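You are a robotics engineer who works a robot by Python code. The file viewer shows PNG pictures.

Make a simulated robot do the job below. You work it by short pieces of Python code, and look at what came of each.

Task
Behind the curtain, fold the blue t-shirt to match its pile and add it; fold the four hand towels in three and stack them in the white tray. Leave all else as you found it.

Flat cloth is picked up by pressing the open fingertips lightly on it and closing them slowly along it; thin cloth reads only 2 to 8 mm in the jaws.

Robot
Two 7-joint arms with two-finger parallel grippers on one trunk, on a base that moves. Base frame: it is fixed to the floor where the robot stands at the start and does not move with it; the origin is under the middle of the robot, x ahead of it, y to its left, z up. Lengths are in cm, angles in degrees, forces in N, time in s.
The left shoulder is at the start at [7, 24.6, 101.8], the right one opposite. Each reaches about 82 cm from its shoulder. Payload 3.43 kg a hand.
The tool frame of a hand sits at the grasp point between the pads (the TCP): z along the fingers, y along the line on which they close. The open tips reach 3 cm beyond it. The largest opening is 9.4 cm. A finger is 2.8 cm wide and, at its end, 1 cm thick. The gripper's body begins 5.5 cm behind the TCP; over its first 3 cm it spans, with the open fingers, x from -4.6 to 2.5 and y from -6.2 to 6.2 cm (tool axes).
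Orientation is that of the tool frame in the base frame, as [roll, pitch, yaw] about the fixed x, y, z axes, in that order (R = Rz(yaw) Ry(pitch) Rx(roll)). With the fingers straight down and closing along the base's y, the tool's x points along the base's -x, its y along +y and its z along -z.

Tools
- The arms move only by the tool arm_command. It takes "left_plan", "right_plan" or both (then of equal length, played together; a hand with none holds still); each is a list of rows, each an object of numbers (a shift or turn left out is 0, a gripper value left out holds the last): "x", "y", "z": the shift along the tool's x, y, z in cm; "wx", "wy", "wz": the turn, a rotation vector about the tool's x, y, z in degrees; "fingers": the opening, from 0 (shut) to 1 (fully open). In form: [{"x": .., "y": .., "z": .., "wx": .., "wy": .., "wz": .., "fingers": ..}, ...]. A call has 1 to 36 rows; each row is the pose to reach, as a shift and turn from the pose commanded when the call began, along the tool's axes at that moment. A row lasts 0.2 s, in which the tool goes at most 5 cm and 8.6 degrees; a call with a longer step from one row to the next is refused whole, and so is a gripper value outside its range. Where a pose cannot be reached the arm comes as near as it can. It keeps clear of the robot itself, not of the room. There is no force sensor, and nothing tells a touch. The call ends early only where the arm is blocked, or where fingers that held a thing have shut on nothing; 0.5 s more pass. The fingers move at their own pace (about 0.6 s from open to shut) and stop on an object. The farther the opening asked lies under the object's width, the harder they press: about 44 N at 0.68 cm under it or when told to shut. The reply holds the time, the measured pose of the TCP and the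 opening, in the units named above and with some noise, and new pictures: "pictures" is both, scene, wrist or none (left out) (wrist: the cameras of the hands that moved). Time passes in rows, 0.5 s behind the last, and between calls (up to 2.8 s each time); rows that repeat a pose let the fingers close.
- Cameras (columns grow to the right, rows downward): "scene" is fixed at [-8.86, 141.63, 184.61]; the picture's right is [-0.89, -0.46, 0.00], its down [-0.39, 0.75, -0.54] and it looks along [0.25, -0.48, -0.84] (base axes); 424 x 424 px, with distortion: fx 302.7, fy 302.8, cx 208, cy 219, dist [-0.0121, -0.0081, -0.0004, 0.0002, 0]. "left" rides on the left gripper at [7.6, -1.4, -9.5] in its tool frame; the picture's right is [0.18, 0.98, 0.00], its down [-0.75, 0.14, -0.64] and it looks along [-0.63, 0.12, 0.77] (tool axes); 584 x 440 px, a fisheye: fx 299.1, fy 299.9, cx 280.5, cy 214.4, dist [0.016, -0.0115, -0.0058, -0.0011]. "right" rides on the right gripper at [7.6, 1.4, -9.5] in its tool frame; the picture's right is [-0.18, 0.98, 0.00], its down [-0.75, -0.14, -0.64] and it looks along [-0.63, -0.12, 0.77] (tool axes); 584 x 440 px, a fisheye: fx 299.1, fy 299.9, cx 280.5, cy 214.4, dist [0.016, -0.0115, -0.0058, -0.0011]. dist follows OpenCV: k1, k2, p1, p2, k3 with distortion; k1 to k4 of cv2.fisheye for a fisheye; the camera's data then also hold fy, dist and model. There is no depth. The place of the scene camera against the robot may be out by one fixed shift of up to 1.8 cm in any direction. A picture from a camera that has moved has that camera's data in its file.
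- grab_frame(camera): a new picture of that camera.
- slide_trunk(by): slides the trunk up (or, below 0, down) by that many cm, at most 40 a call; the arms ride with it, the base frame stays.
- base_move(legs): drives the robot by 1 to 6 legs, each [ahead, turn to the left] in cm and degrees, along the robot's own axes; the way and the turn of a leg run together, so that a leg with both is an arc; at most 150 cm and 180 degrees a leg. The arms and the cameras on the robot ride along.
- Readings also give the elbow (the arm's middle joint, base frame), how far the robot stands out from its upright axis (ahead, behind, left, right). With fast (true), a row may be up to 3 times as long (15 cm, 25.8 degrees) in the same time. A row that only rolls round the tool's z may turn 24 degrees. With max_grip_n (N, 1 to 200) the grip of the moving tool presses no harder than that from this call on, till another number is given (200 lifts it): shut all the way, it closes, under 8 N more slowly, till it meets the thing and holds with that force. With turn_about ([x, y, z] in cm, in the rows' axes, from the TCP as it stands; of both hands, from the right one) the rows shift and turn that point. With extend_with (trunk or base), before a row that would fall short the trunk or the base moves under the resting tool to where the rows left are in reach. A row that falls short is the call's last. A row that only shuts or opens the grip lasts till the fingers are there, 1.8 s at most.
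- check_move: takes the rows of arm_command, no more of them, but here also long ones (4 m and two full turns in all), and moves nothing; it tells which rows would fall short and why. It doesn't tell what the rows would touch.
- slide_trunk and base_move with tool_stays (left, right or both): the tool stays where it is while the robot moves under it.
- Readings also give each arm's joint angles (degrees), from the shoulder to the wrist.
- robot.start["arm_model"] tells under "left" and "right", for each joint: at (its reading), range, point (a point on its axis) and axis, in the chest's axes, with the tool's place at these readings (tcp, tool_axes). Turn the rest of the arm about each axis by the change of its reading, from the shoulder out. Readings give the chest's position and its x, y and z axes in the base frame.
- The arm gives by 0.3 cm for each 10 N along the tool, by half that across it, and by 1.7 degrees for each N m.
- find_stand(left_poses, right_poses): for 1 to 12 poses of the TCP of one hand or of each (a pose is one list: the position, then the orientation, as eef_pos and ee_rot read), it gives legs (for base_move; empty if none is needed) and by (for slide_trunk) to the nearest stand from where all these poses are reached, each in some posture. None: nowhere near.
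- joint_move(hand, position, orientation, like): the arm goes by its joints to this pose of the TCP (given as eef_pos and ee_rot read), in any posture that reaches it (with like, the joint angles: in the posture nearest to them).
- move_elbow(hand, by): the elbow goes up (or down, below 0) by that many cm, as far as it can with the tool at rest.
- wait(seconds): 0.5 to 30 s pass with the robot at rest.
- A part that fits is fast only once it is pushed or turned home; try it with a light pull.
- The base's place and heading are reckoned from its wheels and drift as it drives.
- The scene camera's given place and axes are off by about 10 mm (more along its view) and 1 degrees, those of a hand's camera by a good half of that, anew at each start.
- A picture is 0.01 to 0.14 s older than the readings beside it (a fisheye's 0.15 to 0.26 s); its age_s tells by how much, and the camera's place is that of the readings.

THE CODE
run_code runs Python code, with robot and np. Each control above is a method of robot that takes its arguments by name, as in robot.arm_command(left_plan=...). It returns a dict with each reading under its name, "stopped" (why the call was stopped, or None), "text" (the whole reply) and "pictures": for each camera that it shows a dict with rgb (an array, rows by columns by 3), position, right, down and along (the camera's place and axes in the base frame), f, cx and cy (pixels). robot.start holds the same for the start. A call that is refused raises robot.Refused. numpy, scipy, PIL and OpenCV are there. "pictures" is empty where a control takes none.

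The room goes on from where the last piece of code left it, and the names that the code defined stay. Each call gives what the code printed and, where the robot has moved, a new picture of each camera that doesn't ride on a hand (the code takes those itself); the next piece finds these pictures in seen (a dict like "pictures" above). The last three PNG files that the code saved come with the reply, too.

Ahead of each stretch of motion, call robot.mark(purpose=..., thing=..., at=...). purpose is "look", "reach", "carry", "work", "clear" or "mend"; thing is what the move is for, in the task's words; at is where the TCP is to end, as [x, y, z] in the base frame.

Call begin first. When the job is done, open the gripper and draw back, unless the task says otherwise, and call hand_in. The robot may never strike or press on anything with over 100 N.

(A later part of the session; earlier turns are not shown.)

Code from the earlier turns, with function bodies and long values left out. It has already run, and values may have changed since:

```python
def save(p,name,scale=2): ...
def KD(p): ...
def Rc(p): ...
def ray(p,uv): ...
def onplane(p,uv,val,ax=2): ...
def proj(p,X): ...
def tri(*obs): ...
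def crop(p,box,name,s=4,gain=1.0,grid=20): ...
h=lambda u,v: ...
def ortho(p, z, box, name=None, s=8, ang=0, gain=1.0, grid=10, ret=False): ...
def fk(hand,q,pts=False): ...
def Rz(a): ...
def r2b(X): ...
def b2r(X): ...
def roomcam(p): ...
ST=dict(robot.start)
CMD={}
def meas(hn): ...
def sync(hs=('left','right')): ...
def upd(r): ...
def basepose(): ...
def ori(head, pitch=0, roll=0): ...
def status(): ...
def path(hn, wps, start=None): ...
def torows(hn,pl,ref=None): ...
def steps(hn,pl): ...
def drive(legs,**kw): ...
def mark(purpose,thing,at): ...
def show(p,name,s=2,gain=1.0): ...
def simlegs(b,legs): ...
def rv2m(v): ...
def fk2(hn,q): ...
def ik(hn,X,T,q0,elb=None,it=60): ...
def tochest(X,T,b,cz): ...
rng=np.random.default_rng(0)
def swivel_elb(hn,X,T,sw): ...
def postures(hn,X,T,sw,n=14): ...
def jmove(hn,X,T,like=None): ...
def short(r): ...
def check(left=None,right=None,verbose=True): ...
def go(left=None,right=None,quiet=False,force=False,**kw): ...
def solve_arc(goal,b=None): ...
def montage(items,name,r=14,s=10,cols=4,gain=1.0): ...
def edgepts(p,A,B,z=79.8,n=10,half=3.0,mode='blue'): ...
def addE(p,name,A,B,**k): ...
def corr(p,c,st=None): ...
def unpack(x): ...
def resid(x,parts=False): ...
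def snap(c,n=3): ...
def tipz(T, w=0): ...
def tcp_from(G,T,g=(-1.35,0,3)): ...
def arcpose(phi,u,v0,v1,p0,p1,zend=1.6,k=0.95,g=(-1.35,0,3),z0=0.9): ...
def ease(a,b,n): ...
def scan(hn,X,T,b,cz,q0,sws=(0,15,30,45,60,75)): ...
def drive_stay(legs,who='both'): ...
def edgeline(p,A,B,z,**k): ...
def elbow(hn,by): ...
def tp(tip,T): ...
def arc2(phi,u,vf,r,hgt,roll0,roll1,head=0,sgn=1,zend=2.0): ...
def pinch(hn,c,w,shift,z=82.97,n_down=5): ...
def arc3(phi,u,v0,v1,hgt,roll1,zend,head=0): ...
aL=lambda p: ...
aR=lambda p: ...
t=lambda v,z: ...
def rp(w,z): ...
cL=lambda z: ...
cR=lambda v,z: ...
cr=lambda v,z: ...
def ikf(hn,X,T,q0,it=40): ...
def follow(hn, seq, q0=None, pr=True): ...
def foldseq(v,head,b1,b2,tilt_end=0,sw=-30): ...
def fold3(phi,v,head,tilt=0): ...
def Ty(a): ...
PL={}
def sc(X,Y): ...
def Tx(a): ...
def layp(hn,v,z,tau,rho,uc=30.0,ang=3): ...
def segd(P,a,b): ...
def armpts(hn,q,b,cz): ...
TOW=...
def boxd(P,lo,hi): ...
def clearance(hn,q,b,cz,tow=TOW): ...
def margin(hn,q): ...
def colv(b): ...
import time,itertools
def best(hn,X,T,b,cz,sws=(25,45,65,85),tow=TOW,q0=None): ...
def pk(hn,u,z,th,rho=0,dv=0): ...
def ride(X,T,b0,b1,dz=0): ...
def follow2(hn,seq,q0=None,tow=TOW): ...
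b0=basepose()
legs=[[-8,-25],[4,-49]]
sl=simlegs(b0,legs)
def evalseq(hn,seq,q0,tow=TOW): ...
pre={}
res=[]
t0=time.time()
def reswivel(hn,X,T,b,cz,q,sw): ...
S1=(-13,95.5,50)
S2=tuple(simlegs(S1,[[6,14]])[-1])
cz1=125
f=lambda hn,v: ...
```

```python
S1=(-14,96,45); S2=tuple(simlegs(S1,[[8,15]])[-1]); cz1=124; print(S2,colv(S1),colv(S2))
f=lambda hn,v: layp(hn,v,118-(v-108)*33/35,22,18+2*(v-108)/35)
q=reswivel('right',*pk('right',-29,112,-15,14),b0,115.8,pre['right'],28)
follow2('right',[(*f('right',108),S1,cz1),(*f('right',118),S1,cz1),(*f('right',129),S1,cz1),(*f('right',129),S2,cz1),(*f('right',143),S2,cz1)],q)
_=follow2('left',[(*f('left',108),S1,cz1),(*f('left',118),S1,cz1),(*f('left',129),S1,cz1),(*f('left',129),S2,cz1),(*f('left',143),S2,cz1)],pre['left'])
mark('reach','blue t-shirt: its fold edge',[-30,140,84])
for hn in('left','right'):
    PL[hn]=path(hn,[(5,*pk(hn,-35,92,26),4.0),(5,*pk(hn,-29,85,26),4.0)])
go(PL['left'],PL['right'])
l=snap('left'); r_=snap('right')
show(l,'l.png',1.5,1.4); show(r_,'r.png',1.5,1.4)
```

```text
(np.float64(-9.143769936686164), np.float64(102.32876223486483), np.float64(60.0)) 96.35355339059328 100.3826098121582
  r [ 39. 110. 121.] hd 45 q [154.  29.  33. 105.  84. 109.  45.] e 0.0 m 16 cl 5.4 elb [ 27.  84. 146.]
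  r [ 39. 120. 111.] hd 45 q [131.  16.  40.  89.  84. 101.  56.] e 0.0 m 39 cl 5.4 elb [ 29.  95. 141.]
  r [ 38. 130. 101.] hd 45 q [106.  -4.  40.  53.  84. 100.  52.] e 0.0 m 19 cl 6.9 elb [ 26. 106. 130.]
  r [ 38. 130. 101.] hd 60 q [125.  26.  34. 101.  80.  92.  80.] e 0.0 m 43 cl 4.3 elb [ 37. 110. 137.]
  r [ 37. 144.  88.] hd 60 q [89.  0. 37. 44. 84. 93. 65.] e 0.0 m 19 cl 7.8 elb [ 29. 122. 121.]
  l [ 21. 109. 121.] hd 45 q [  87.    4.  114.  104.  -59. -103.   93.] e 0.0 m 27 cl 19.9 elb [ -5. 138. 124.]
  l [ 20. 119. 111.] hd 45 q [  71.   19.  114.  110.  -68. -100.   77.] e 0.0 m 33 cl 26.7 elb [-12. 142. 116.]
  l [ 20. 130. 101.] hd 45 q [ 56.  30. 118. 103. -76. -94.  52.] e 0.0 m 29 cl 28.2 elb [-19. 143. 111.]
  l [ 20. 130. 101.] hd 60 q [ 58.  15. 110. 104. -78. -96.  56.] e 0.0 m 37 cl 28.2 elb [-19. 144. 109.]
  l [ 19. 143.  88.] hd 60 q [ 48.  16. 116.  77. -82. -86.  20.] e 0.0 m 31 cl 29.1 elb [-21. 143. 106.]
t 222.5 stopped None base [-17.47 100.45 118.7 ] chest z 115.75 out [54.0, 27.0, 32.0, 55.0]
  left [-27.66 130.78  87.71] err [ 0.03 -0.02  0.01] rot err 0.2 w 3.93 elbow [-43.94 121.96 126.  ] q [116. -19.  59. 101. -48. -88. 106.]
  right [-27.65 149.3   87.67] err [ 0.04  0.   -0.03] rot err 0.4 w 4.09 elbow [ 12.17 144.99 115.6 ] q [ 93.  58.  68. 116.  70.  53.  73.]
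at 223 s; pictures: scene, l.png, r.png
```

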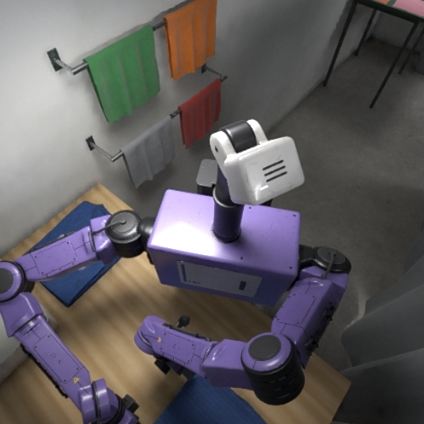

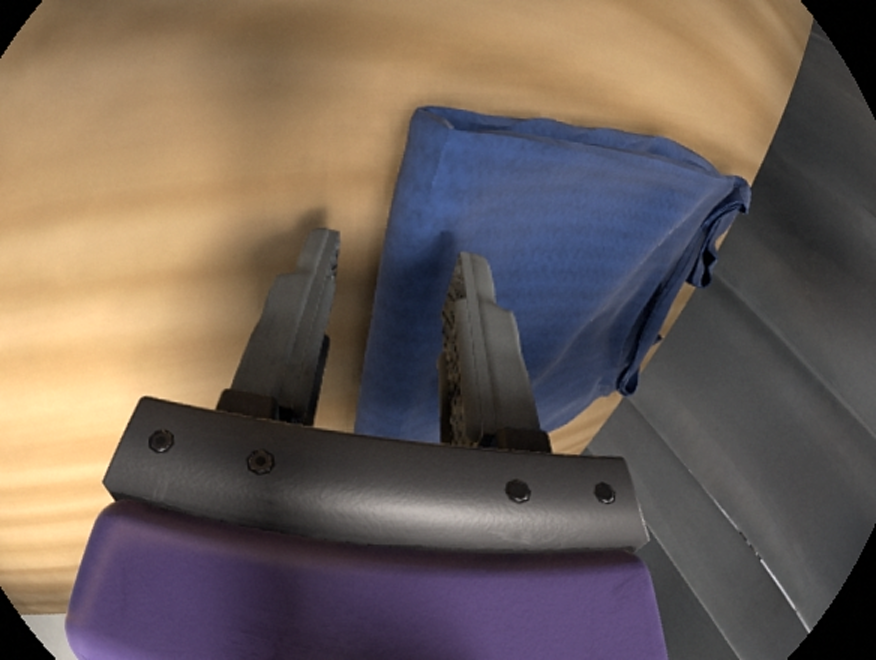

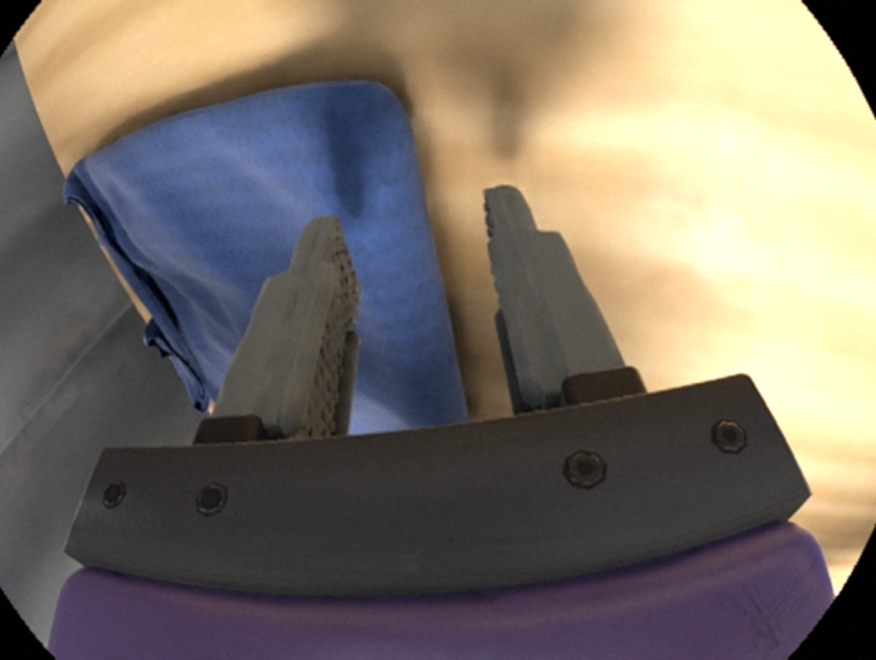

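```python
ortho(l,81,(-45,-20,120,145),'ol.png',s=28,gain=1.8,grid=2)
ortho(r_,81,(-45,-20,135,160),'or.png',s=28,gain=1.3,grid=2)
crop(l,(250,55,370,140),'c.png',s=8,gain=2.0)
print(l['position'],r_['position'])
```

```text
[-22.52 122.09  96.1 ] [-22.96 156.01  94.74]
at 223 s; pictures: ol.png, or.png, c.png
```

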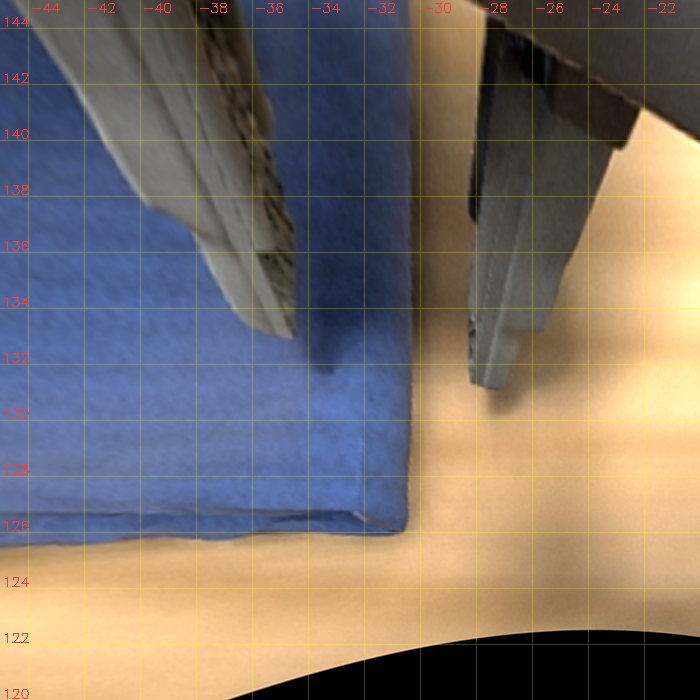

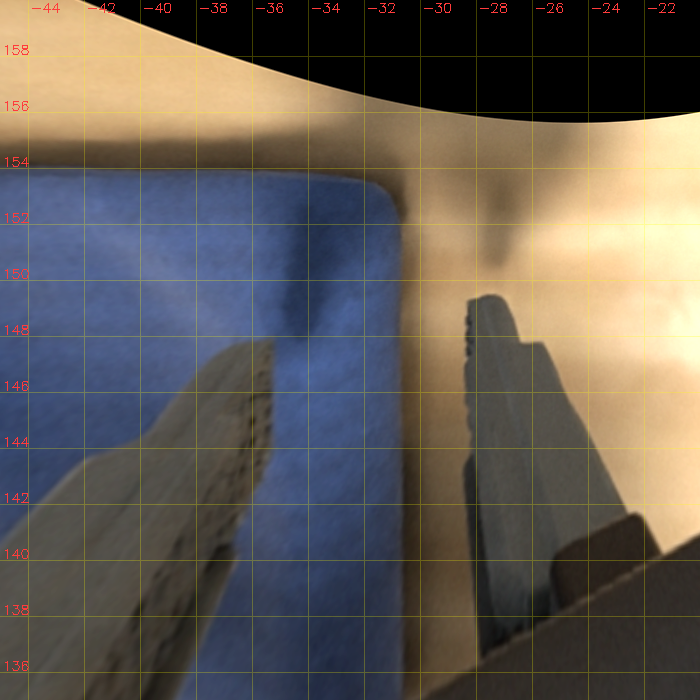

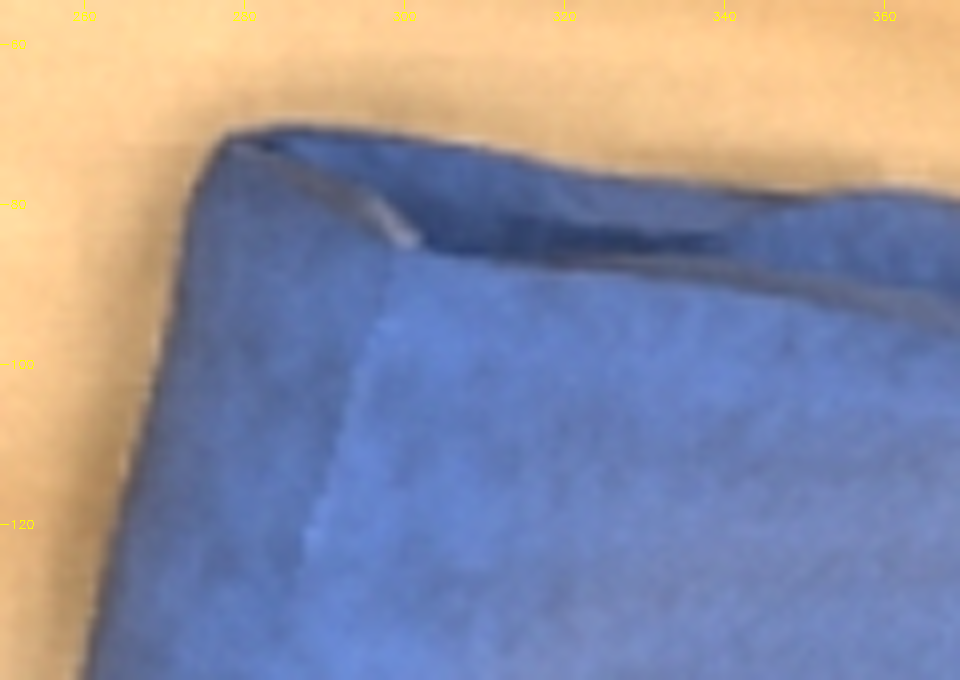

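```python
for hn,du in(('left',0),('right',-.3)):
    PL[hn]=path(hn,[(3,*pk(hn,-31.0+du,82.4,19,5),4.0),(3,*pk(hn,-31.9+du,81.0,18,5),4.0),(1,None,None,4.0),(7,*pk(hn,-32.9+du,81.05,18,5),0),(2,None,None,0)])
go(PL['left'],PL['right'])
mark('carry','blue t-shirt: onto its pile',[30,143,88])
for hn in('left','right'):
    PL[hn]=path(hn,[(2,*pk(hn,-33,83,16,5),0),(4,*pk(hn,-33.5,90,8,7),0)])
go(PL['left'],PL['right'])
l=snap('left'); r_=snap('right'); s=snap('scene')
show(l,'l.png',1.5,1.4); show(r_,'r.png',1.5,1.4)
```

```text
t 231.6 stopped None base [-17.47 100.45 118.7 ] chest z 115.73 out [56.0, 27.0, 31.0, 50.0]
  left [-31.83 130.48  84.15] err [ 0.15 -0.06  0.26] rot err 0.4 w 0.79 elbow [-50.64 121.61 123.8 ] q [110.  -7.  55. 111. -69. -78. 107.]
  right [-32.15 148.96  84.14] err [ 0.13 -0.08  0.25] rot err 0.2 w 0.79 elbow [  4.58 147.1  115.2 ] q [ 92.  42.  66. 108.  60.  59.  85.]
t 233.4 stopped None base [-17.47 100.45 118.7 ] chest z 115.76 out [56.0, 27.0, 35.0, 47.0]
  left [-33.05 130.41  93.03] err [ 0.04 -0.03  0.08] rot err 0.1 w 0.76 elbow [-57.59 116.68 128.  ] q [117.  10.  64. 122. -64. -77.  99.]
  right [-33.04 148.95  92.99] err [0.04 0.02 0.04] rot err 0.1 w 0.76 elbow [  1.84 146.97 121.1 ] q [105.  36.  67. 107.  67.  78.  77.]
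at 234 s; pictures: scene, l.png, r.png
```

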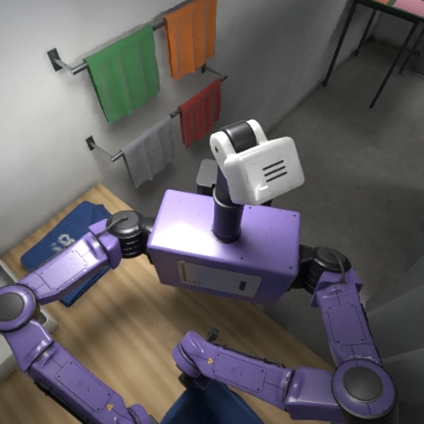

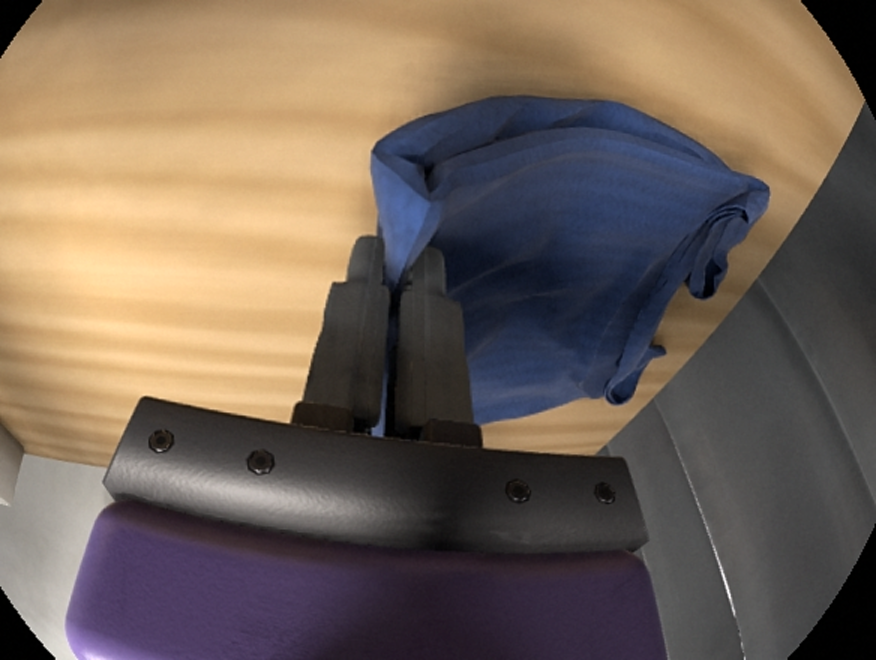

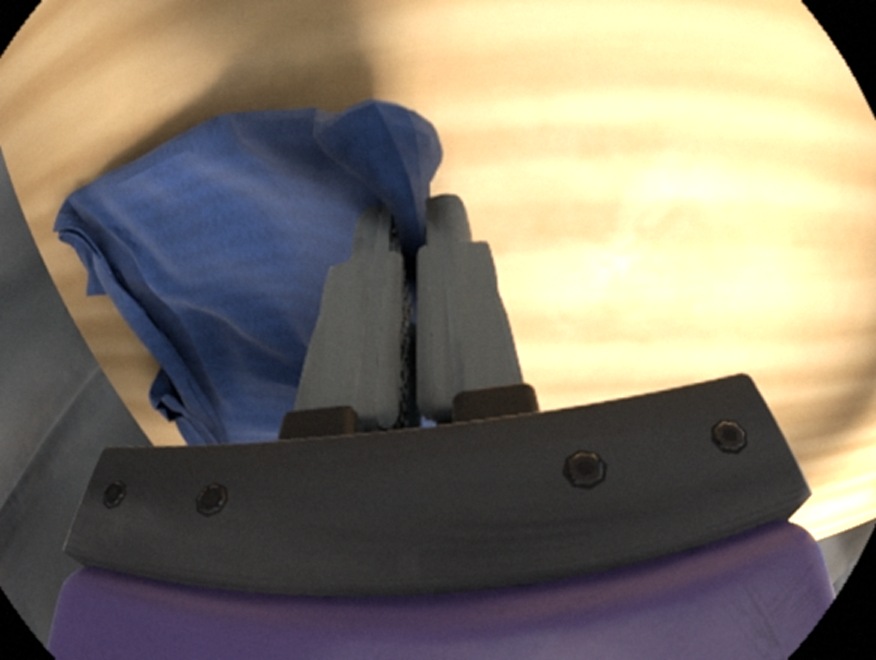

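```python
for hn in('left','right'):
    PL[hn]=path(hn,[(5,*pk(hn,-33,101,-3,10),0),(6,*pk(hn,-31,112,-14,13),0)])
go(PL['left'],PL['right'])
r=robot.slide_trunk(by=8.5); upd(r); sync(); status()
l=snap('left'); r_=snap('right'); s=snap('scene')
show(l,'l.png',1.5,1.4); show(r_,'r.png',1.5,1.4); show(s,'s.png',2,1.2)
```

```text
t 236.4 stopped None base [-17.47 100.45 118.7 ] chest z 115.78 out [57.0, 27.0, 43.0, 40.0]
  left [-31.74 130.15 114.85] err [-0.03  0.02  0.01] rot err 0.3 w 0.73 elbow [-63.73 106.6  132.1 ] q [129.  32.  87. 121. -34. -83.  85.]
  right [-31.69 148.66 114.83] err [ 0.02  0.03 -0.01] rot err 0.4 w 0.76 elbow [ -2.93 140.19 134.7 ] q [135.  20.  63.  91.  78. 119.  45.]
t 238.2 stopped None base [-17.47 100.45 118.7 ] chest z 124.18 out [57.0, 27.0, 43.0, 40.0]
  left [-31.72 130.16 123.25] err [0. 0. 0.] rot err 0.0 w 0.73 elbow [-63.76 106.69 140.5 ] q [129.  32.  87. 121. -34. -83.  85.]
  right [-31.72 148.71 123.27] err [0. 0. 0.] rot err 0.0 w 0.76 elbow [ -2.93 140.19 143.1 ] q [135.  20.  63.  91.  78. 119.  45.]
at 238 s; pictures: scene, l.png, r.png, s.png
```

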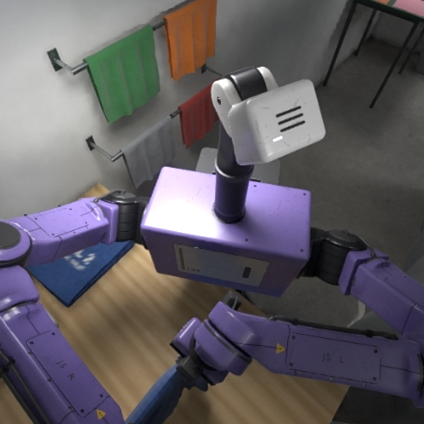

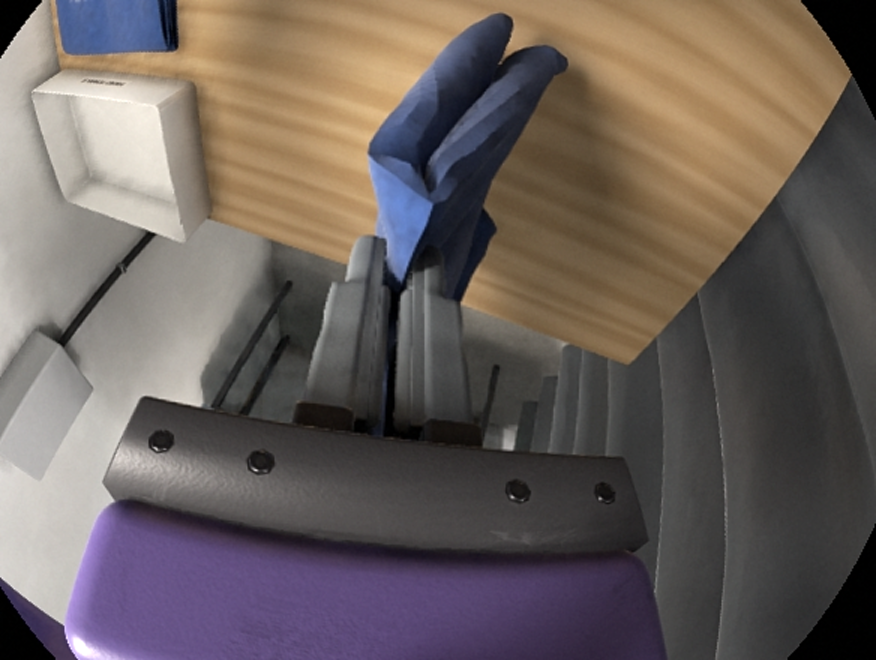

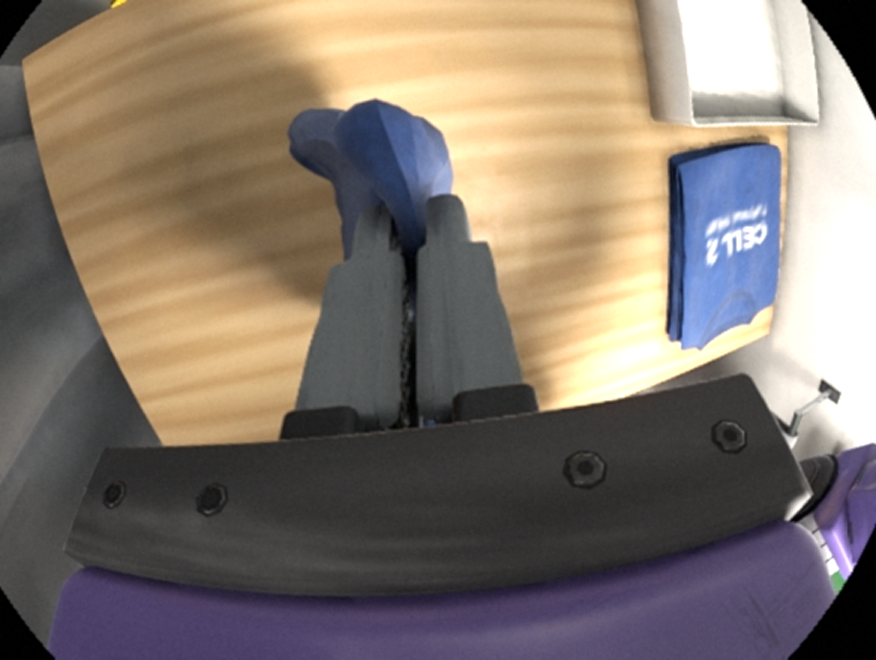

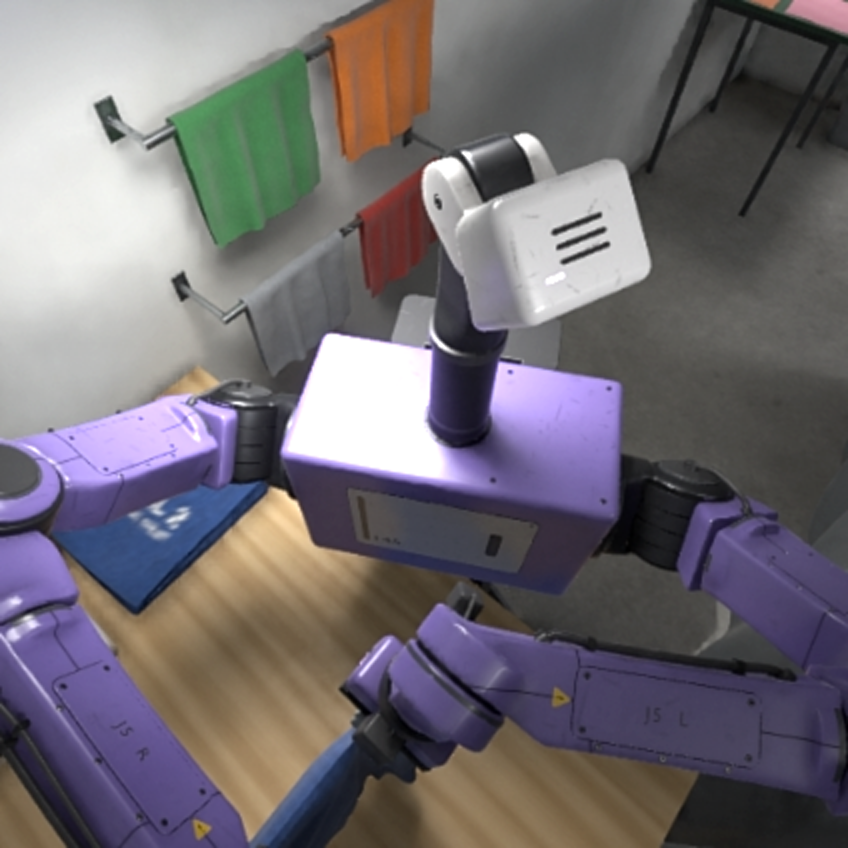

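```python
ortho(r_,83,(5,55,95,180),'or.png',s=11,gain=1.0,grid=5); ortho(l,83,(5,55,95,180),'ol.png',s=11,gain=1.3,grid=5)
b0=basepose(); cz=ST['chest position'][2]; legs=[[-8.2,-25],[3.5,-50]]; sl=simlegs(b0,legs); print(sl[-1],max(colv(b) for b in sl))
for b in sl[::5]:
    print(np.round(b),[ride(np.array(p,float),np.eye(3),b0,b)[0][:2].round(0) for p in ([-31,154,0],[-31,126,0],b2r(ST['right_elbow']),b2r(ST['left_elbow']))])
scan('right',*CMD['right'][:2],b0,cz,ST['right_joint angles'],sws=(20,28,35,45,55))
```

```text
[-13.96  95.79  43.7 ] 98.30459352789077
[-17. 100. 119.] [array([-31., 154.]), array([-31., 126.]), array([ -3., 140.]), array([-64., 107.])]
[-17.  99. 112.] [array([-24., 153.]), array([-27., 125.]), array([  2., 137.]), array([-62., 110.])]
[-16.  97. 106.] [array([-18., 152.]), array([-24., 125.]), array([  7., 132.]), array([-60., 113.])]
[-15.  95. 100.] [array([-11., 150.]), array([-20., 123.]), array([ 11., 128.]), array([-57., 115.])]
[-15.  93.  94.] [array([ -5., 147.]), array([-17., 122.]), array([ 15., 123.]), array([-55., 118.])]
[-15.  94.  81.] [array([  7., 144.]), array([-10., 122.]), array([ 21., 116.]), array([-48., 127.])]
[-15.  94.  69.] [array([ 17., 139.]), array([ -4., 121.]), array([ 25., 109.]), array([-40., 134.])]
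[-15.  95.  56.] [array([ 27., 132.]), array([  2., 119.]), array([ 27., 101.]), array([-30., 139.])]
[-14.  96.  44.] [array([ 34., 123.]), array([  7., 115.]), array([28., 92.]), array([-20., 142.])]
   20 [154.   4.  38.  90. 114.  97.  42.] e 0.0 [ -6. 132. 149.]
   28 [150.   9.  43.  90. 105. 101.  44.] e 0.0 [ -5. 134. 148.]
   35 [146.  12.  49.  90.  98. 106.  45.] e 0.0 [ -4. 136. 147.]
   45 [140.  17.  57.  90.  86. 113.  46.] e 0.0 [ -3. 139. 145.]
   55 [133.  20.  66.  90.  74. 122.  44.] e 0.0 [ -3. 141. 142.]
at 238 s; pictures: or.png, ol.png
```

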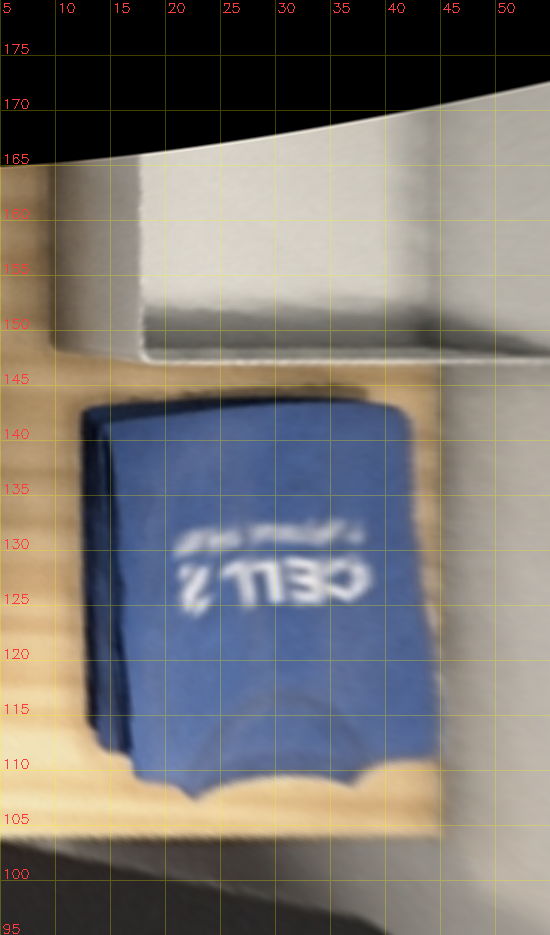

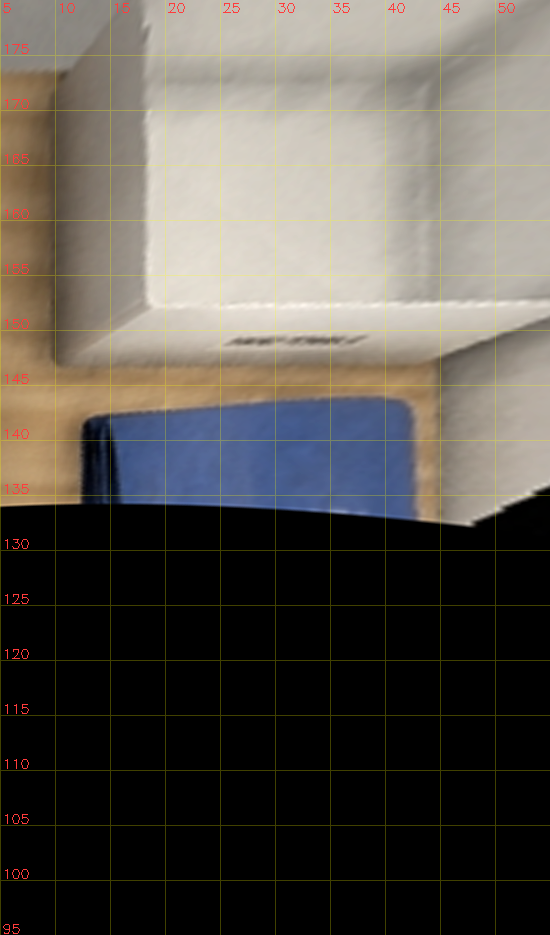

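```python
elbow('right',4.8)
drive([[-8.4,-25],[3.5,-51]])
l=snap('left'); r_=snap('right'); s=snap('scene')
show(l,'l.png',1.5,1.2); show(r_,'r.png',1.5,1.0); show(s,'s.png',2,1.2)
```

```text
t 240.0 stopped None base [-17.47 100.45 118.7 ] chest z 124.23 out [57.0, 27.0, 43.0, 36.0]
  left [-31.69 130.16 123.31] err [ 0.03 -0.    0.06] rot err 0.1 w 0.73 elbow [-63.66 106.72 140.5 ] q [129.  32.  87. 121. -34. -83.  85.]
  right [-31.72 148.67 123.31] err [-0.   -0.04  0.04] rot err 0.1 w 0.76 elbow [ -4.52 135.19 147.4 ] q [148.  11.  47.  91. 100. 104.  45.]
t 244.2 stopped None base [-14.54  95.91  42.5 ] chest z 124.23 out [57.0, 27.0, 44.0, 36.0]
  left [ 11.16 116.51 123.36] err [0. 0. 0.] rot err 0.0 w 0.73 elbow [-19.33 141.76 140.5 ] q [129.  32.  87. 121. -33. -83.  85.]
  right [ 29.08 121.   123.35] err [0. 0. 0.] rot err 0.0 w 0.73 elbow [ 22.71  91.27 147.4 ] q [147.  11.  47.  91. 100. 104.  45.]
at 244 s; pictures: scene, l.png, r.png, s.png
```

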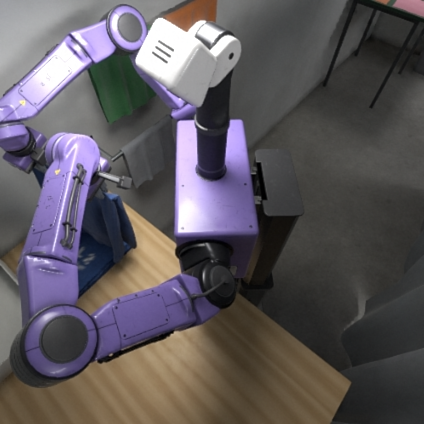

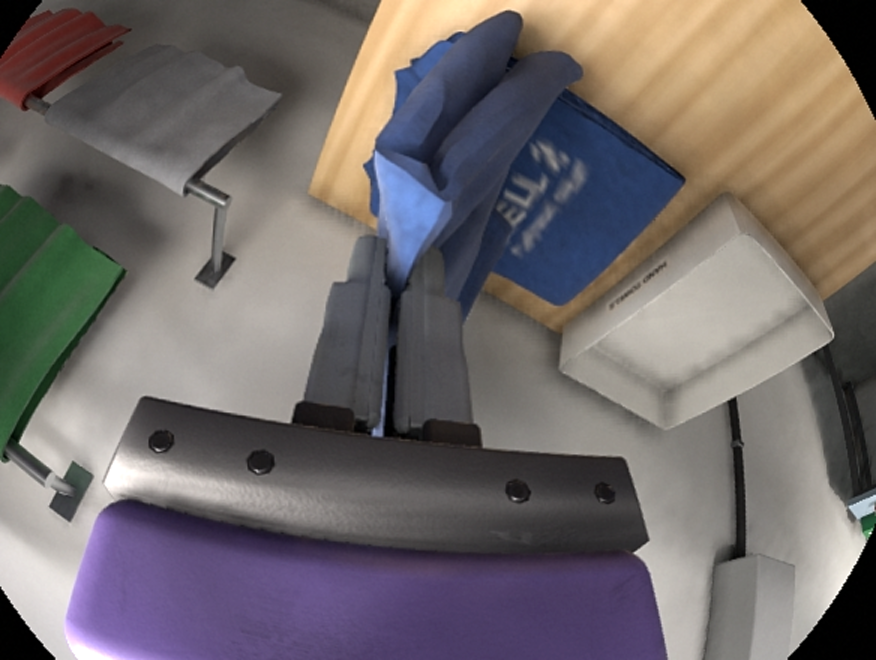

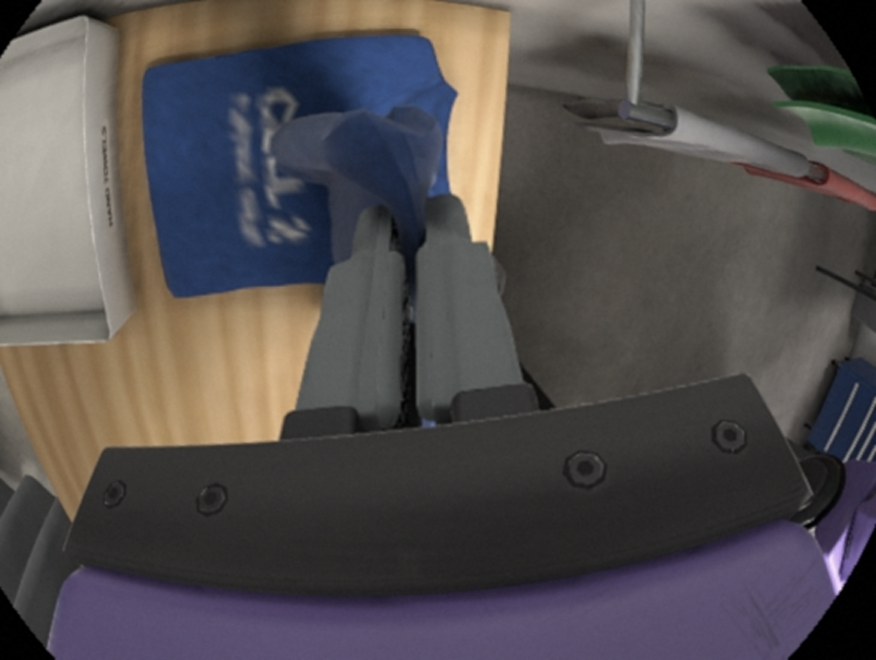

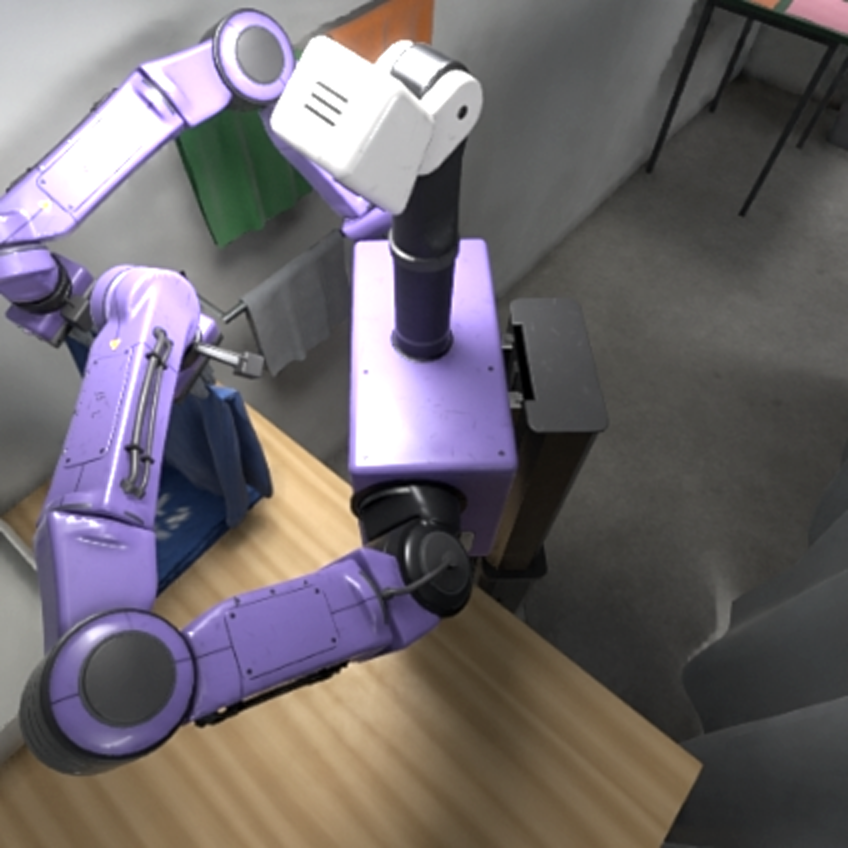

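```python
def g(x,y,s=1.5): return ((x+.5)/s-.5,(y+.5)/s-.5)
for k,a,b in (('table corner',(309,193),(510,12)),('low rail end',(226,201),(625,110)),('pile FL',(686,181),(175,296)),('pile FR',(560,303),(147,70)),('tray NR',(559,370),(87,17)),('tray NL',(745,232),(108,341)),('green',(126,271),(775,104))):
    X,e=tri((l,g(*a)),(r_,g(*b))); print(k,X.round(1),e.round(2))
print(onplane(l,[g(559,370),g(745,232),g(833,337),g(667,428)],88.8).round(1))
print(onplane(l,[g(309,193)],80).round(1),onplane(r_,[g(510,12)],80).round(1))
ortho(r_,82.5,(5,55,95,155),'or.png',s=14,gain=1.2,grid=5); ortho(l,82.5,(5,55,95,155),'ol.png',s=14,gain=1.3,grid=5)
crop(s,(70,170,160,290),'c.png',s=8,gain=1.6)
L1,R1,S1img=l,r_,s
```

```text
table corner [ 49.4 102.   80.3] [0.06 0.06]
low rail end [37.3 98.3 99.8] [0.08 0.08]
pile FL [ 14.2 141.7  82.6] [0.22 0.22]
pile FR [ 40.9 143.1  83. ] [0.05 0.05]
tray NR [ 46.8 148.2  89.6] [0.19 0.19]
tray NL [ 11.8 148.4  89. ] [0.13 0.13]
green [ 39.7  93.6 112.1] [0.18 0.18]
[[ 47.6 149.   88.8]
 [ 11.9 148.5  88.8]
 [ 11.8 174.5  88.8]
 [ 46.6 175.   88.8]]
[[ 49.6 102.   80. ]] [[ 49.5 101.8  80. ]]
at 244 s; pictures: or.png, ol.png, c.png
```

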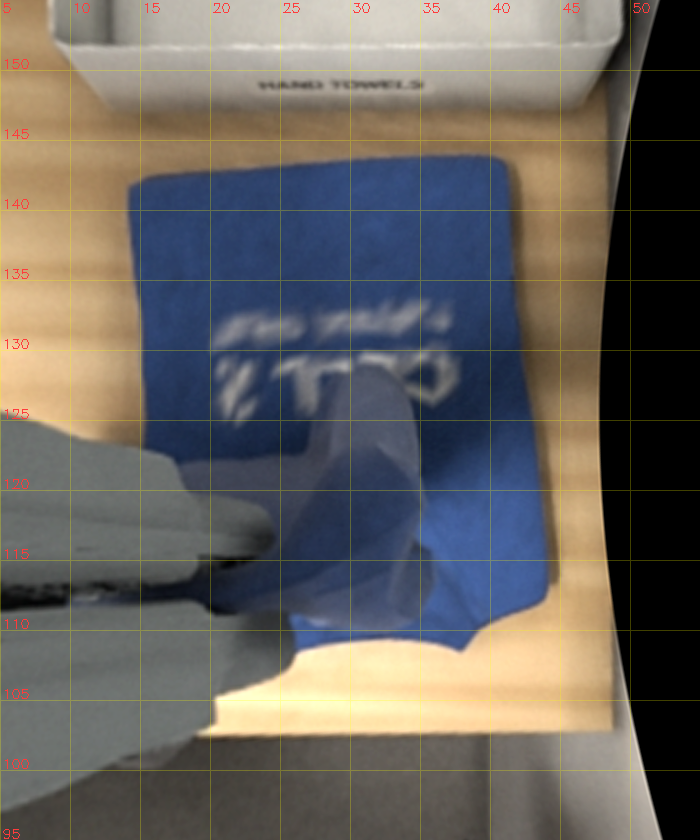

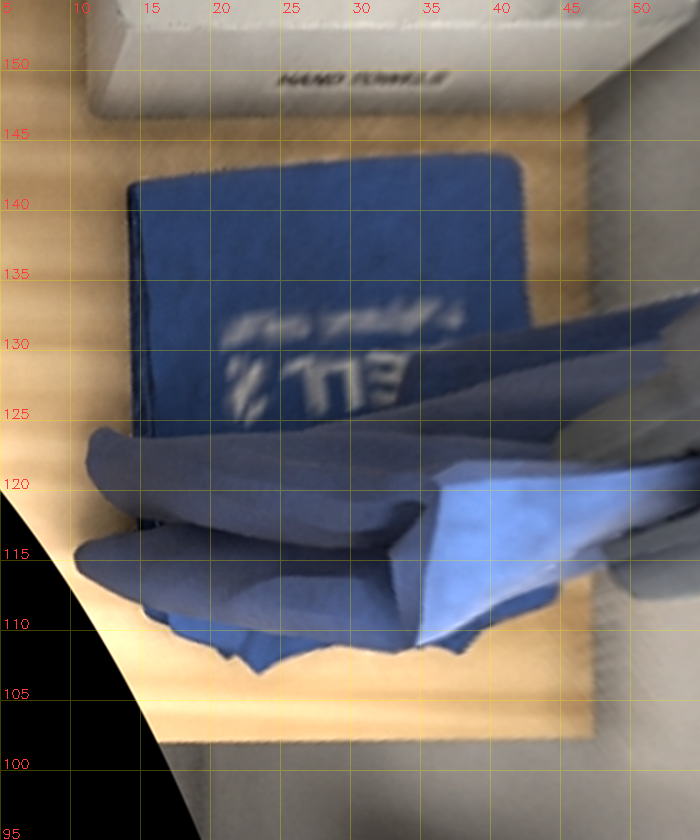

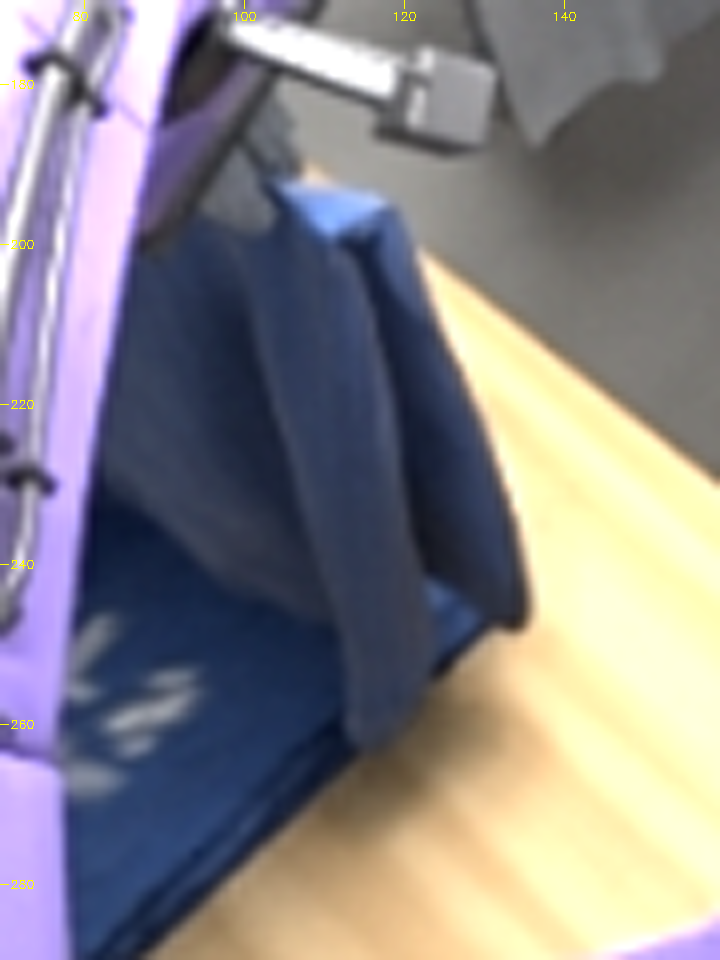

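```python
print('hem corner',tri((s,(116.4,263)),(l,g(577,66))))
print('chest corner',tri((s,(134.3,247.5)),(l,g(512,13))))
print([CMD[hn][0]+3*CMD[hn][1][:,2] for hn in CMD])
b0=basepose(); cz=ST['chest position'][2]; S2=tuple(simlegs(b0,[[8,17]])[-1]); print(S2,colv(S2))
f=lambda hn,v,z,rho=18: layp(hn,v,z,22,rho,uc=29.2,ang=3.5)
for hn in('left','right'):
    follow2(hn,[(*f(hn,110,120),b0,cz),(*f(hn,104,119),b0,cz),(*f(hn,112,112),b0,cz),(*f(hn,128,99),b0,cz),(*f(hn,128,99),S2,cz),(*f(hn,143,85,20),S2,cz)])
```

```text
hem corner (array([ 10.49, 122.6 ,  88.55]), array([0.34, 0.34]))
chest corner (array([  9.06, 115.13,  90.89]), array([0.38, 0.38]))
[array([ 11.98, 116.  , 120.52]), array([ 29.91, 120.47, 120.51])]
(np.float64(-9.527201556818339), np.float64(102.10107121806355), np.float64(59.499999999999886)) 100.23029561465898
  l [ 20. 110. 123.] hd 42 q [119.  16.  90. 106. -42. -73.  75.] e 0.0 m 38 cl 21.0 elb [-11. 140. 138.]
  l [ 20. 104. 122.] hd 42 q [121.   7.  90. 104. -45. -69.  80.] e 0.0 m 30 cl 18.4 elb [ -8. 136. 139.]
  l [ 20. 112. 115.] hd 42 q [112.  19.  83. 111. -54. -64.  72.] e 0.0 m 33 cl 24.4 elb [-11. 142. 135.]
  l [ 19. 128. 102.] hd 42 q [ 94.  37.  76. 107. -62. -60.  45.] e 0.0 m 37 cl 28.8 elb [-18. 147. 125.]
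  l [ 19. 128. 102.] hd 59 q [ 94.  17.  77. 106. -64. -60.  48.] e 0.0 m 38 cl 28.8 elb [-17. 148. 125.]
  l [ 18. 143.  88.] hd 59 q [ 74.  21.  78.  79. -61. -58.  12.] e 0.0 m 44 cl 30.0 elb [-20. 148. 116.]
  r [ 38. 112. 123.] hd 42 q [152.  20.  33.  97.  91. 107.  41.] e 0.0 m 18 cl 6.3 elb [ 24.  87. 148.]
  r [ 39. 106. 122.] hd 42 q [155.  36.  36. 109.  76. 114.  42.] e 0.0 m 15 cl 5.0 elb [ 27.  80. 145.]
  r [ 38. 114. 115.] hd 42 q [136.  25.  43.  98.  77. 107.  52.] e 0.0 m 34 cl 5.1 elb [ 29.  88. 142.]
  r [ 37. 130. 102.] hd 42 q [104.  -4.  45.  51.  79. 104.  49.] e 0.0 m 19 cl 7.4 elb [ 25. 105. 129.]
  r [ 37. 130. 102.] hd 59 q [123.  31.  39. 103.  74.  98.  78.] e 0.0 m 41 cl 2.2 elb [ 38. 109. 136.]
  r [ 36. 145.  88.] hd 59 q [87. -0. 42. 42. 77. 96. 63.] e 0.0 m 17 cl 8.8 elb [ 28. 121. 120.]
at 244 s; pictures: none, as the robot has not moved
```

```python
f=lambda hn,v,z,rho=17,tau=22: layp(hn,v,z,tau,rho,uc=29.0,ang=4)
for hn in('left','right'):
    PL[hn]=path(hn,[(4,*f(hn,110,120,15,18),0),(4,*f(hn,104,118),0),(3,*f(hn,105,114),0),(4,*f(hn,112,110),0),(8,*f(hn,127,98.5),0)])
go(PL['left'],PL['right'])
l=snap('left'); r_=snap('right'); s=snap('scene')
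show(l,'l.png',1.5,1.2); show(r_,'r.png',1.5,1.2); show(s,'s.png',2,1.2)
```

```text
t 251.6 stopped None base [-14.54  95.91  42.6 ] chest z 124.24 out [68.0, 27.0, 46.0, 31.0]
  left [ 18.8  127.31 101.16] err [ 0.04 -0.05 -0.  ] rot err 0.3 w 0.73 elbow [-17.43 146.32 125.9 ] q [ 96.  36.  74. 107. -63. -59.  46.]
  right [ 37.21 128.55 101.13] err [-0.   -0.11 -0.03] rot err 0.2 w 0.73 elbow [ 24.78 104.71 131.1 ] q [108.  -6.  38.  55.  90.  98.  51.]
at 252 s; pictures: scene, l.png, r.png, s.png
```

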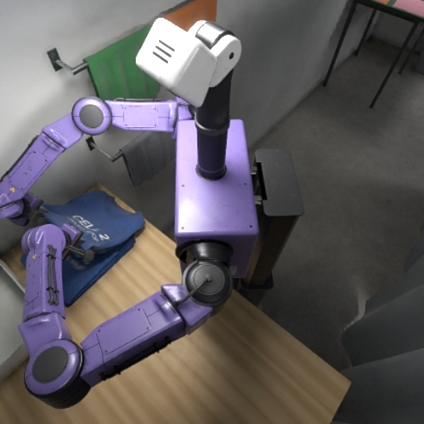

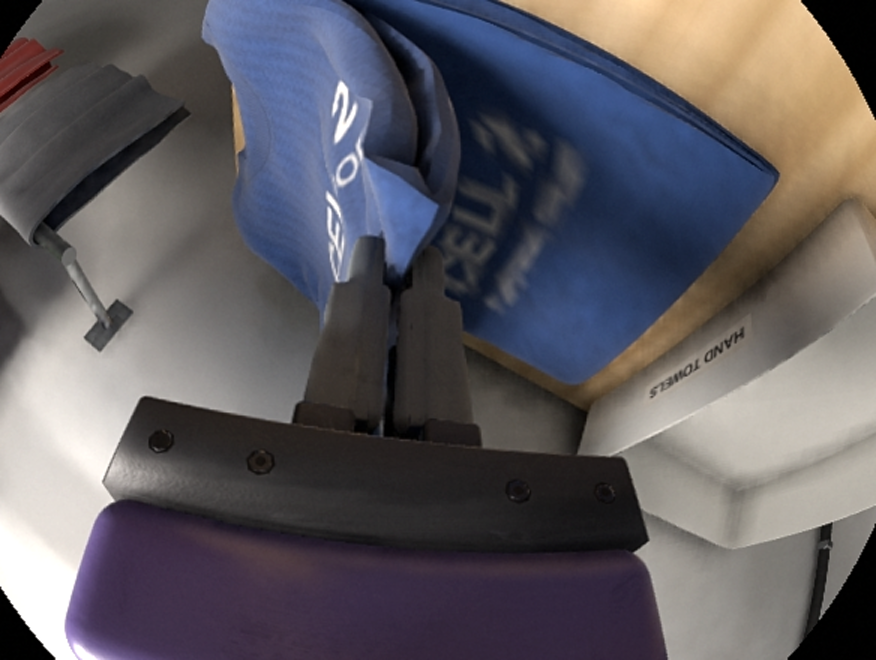

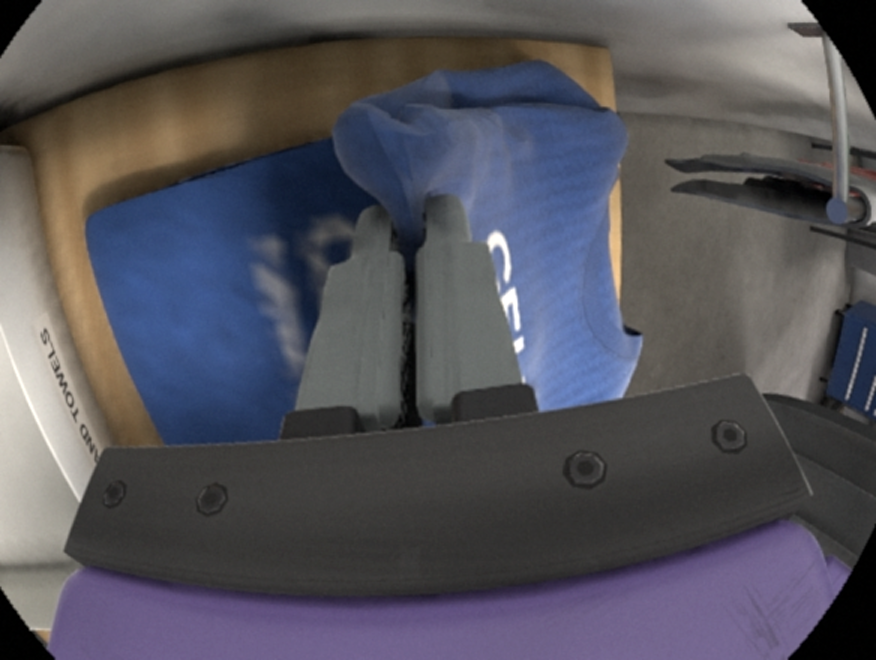

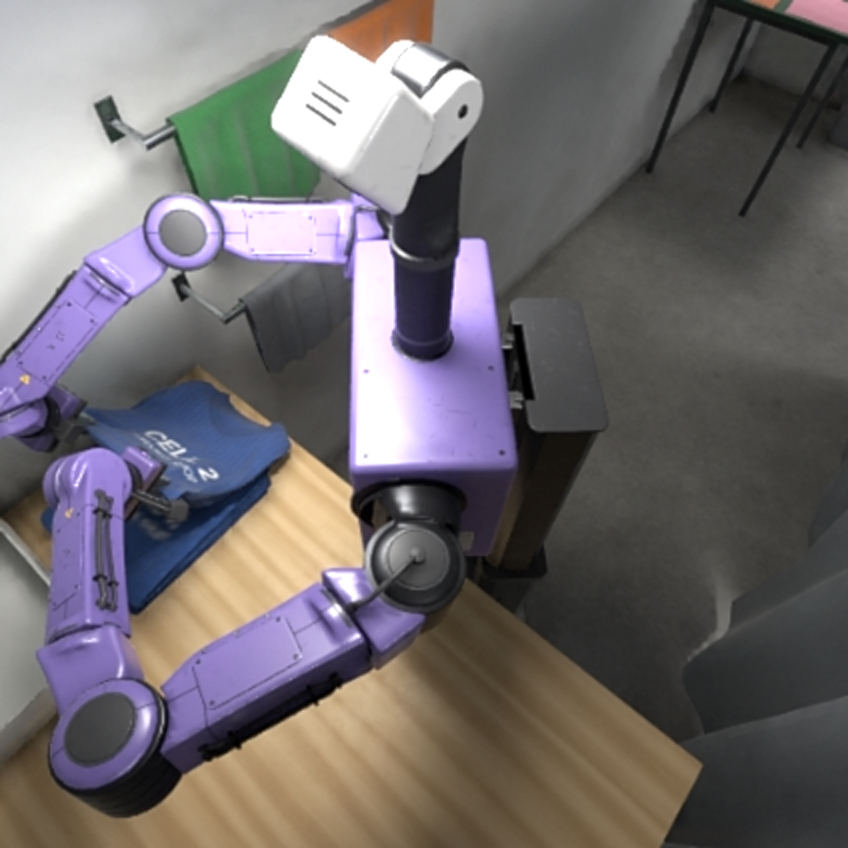

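```python
ortho(r_,83,(5,55,92,150),'or.png',s=14,gain=1.3,grid=5); ortho(s,83,(5,55,92,150),'os.png',s=14,gain=1.3,grid=5)
b0=basepose()
for leg in ([8,17],[8,14],[7,15],[9,12]):
    S2=tuple(simlegs(b0,[leg])[-1]); print(leg,np.round(S2,1),colv(S2))
    for hn in('right',):
        follow2(hn,[(*CMD[hn][:2],S2,cz),(*f(hn,141.5,85,20),S2,cz)])
```

```text
[8, 17] [ -9.5 102.1  59.6] 100.22395408502153
  r [ 37. 129. 101.] hd 60 q [129.  25.  30. 105.  86.  87.  80.] e 0.0 m 39 cl 4.6 elb [ 36. 109. 139.]
  r [ 36. 143.  88.] hd 60 q [93. -0. 34. 51. 88. 89. 69.] e 0.0 m 23 cl 9.1 elb [ 28. 122. 123.]
[8, 14] [ -9.4 102.   56.6] 100.5528641500373
  r [ 37. 129. 101.] hd 57 q [127.  21.  32. 101.  86.  88.  78.] e 0.0 m 43 cl 4.5 elb [ 36. 109. 139.]
  r [ 36. 143.  88.] hd 57 q [89. -6. 34. 43. 87. 92. 64.] e 0.0 m 17 cl 9.1 elb [ 27. 121. 121.]
[7, 15] [-10.1 101.3  57.6] 99.67840485383843
  r [ 37. 129. 101.] hd 58 q [127.  22.  32. 100.  86.  88.  77.] e 0.0 m 43 cl 4.7 elb [ 35. 109. 139.]
  r [ 36. 143.  88.] hd 58 q [88. -5. 33. 40. 88. 92. 62.] e 0.0 m 15 cl 9.1 elb [ 26. 120. 121.]
[9, 12] [ -8.6 102.6  54.6] 101.51988603584057
  r [ 37. 129. 101.] hd 55 q [126.  19.  34. 101.  87.  88.  79.] e 0.0 m 42 cl 4.3 elb [ 36. 109. 139.]
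  r [ 36. 143.  88.] hd 55 q [89. -7. 37. 43. 84. 93. 64.] e 0.0 m 16 cl 9.1 elb [ 28. 120. 121.]
at 252 s; pictures: or.png, os.png
```

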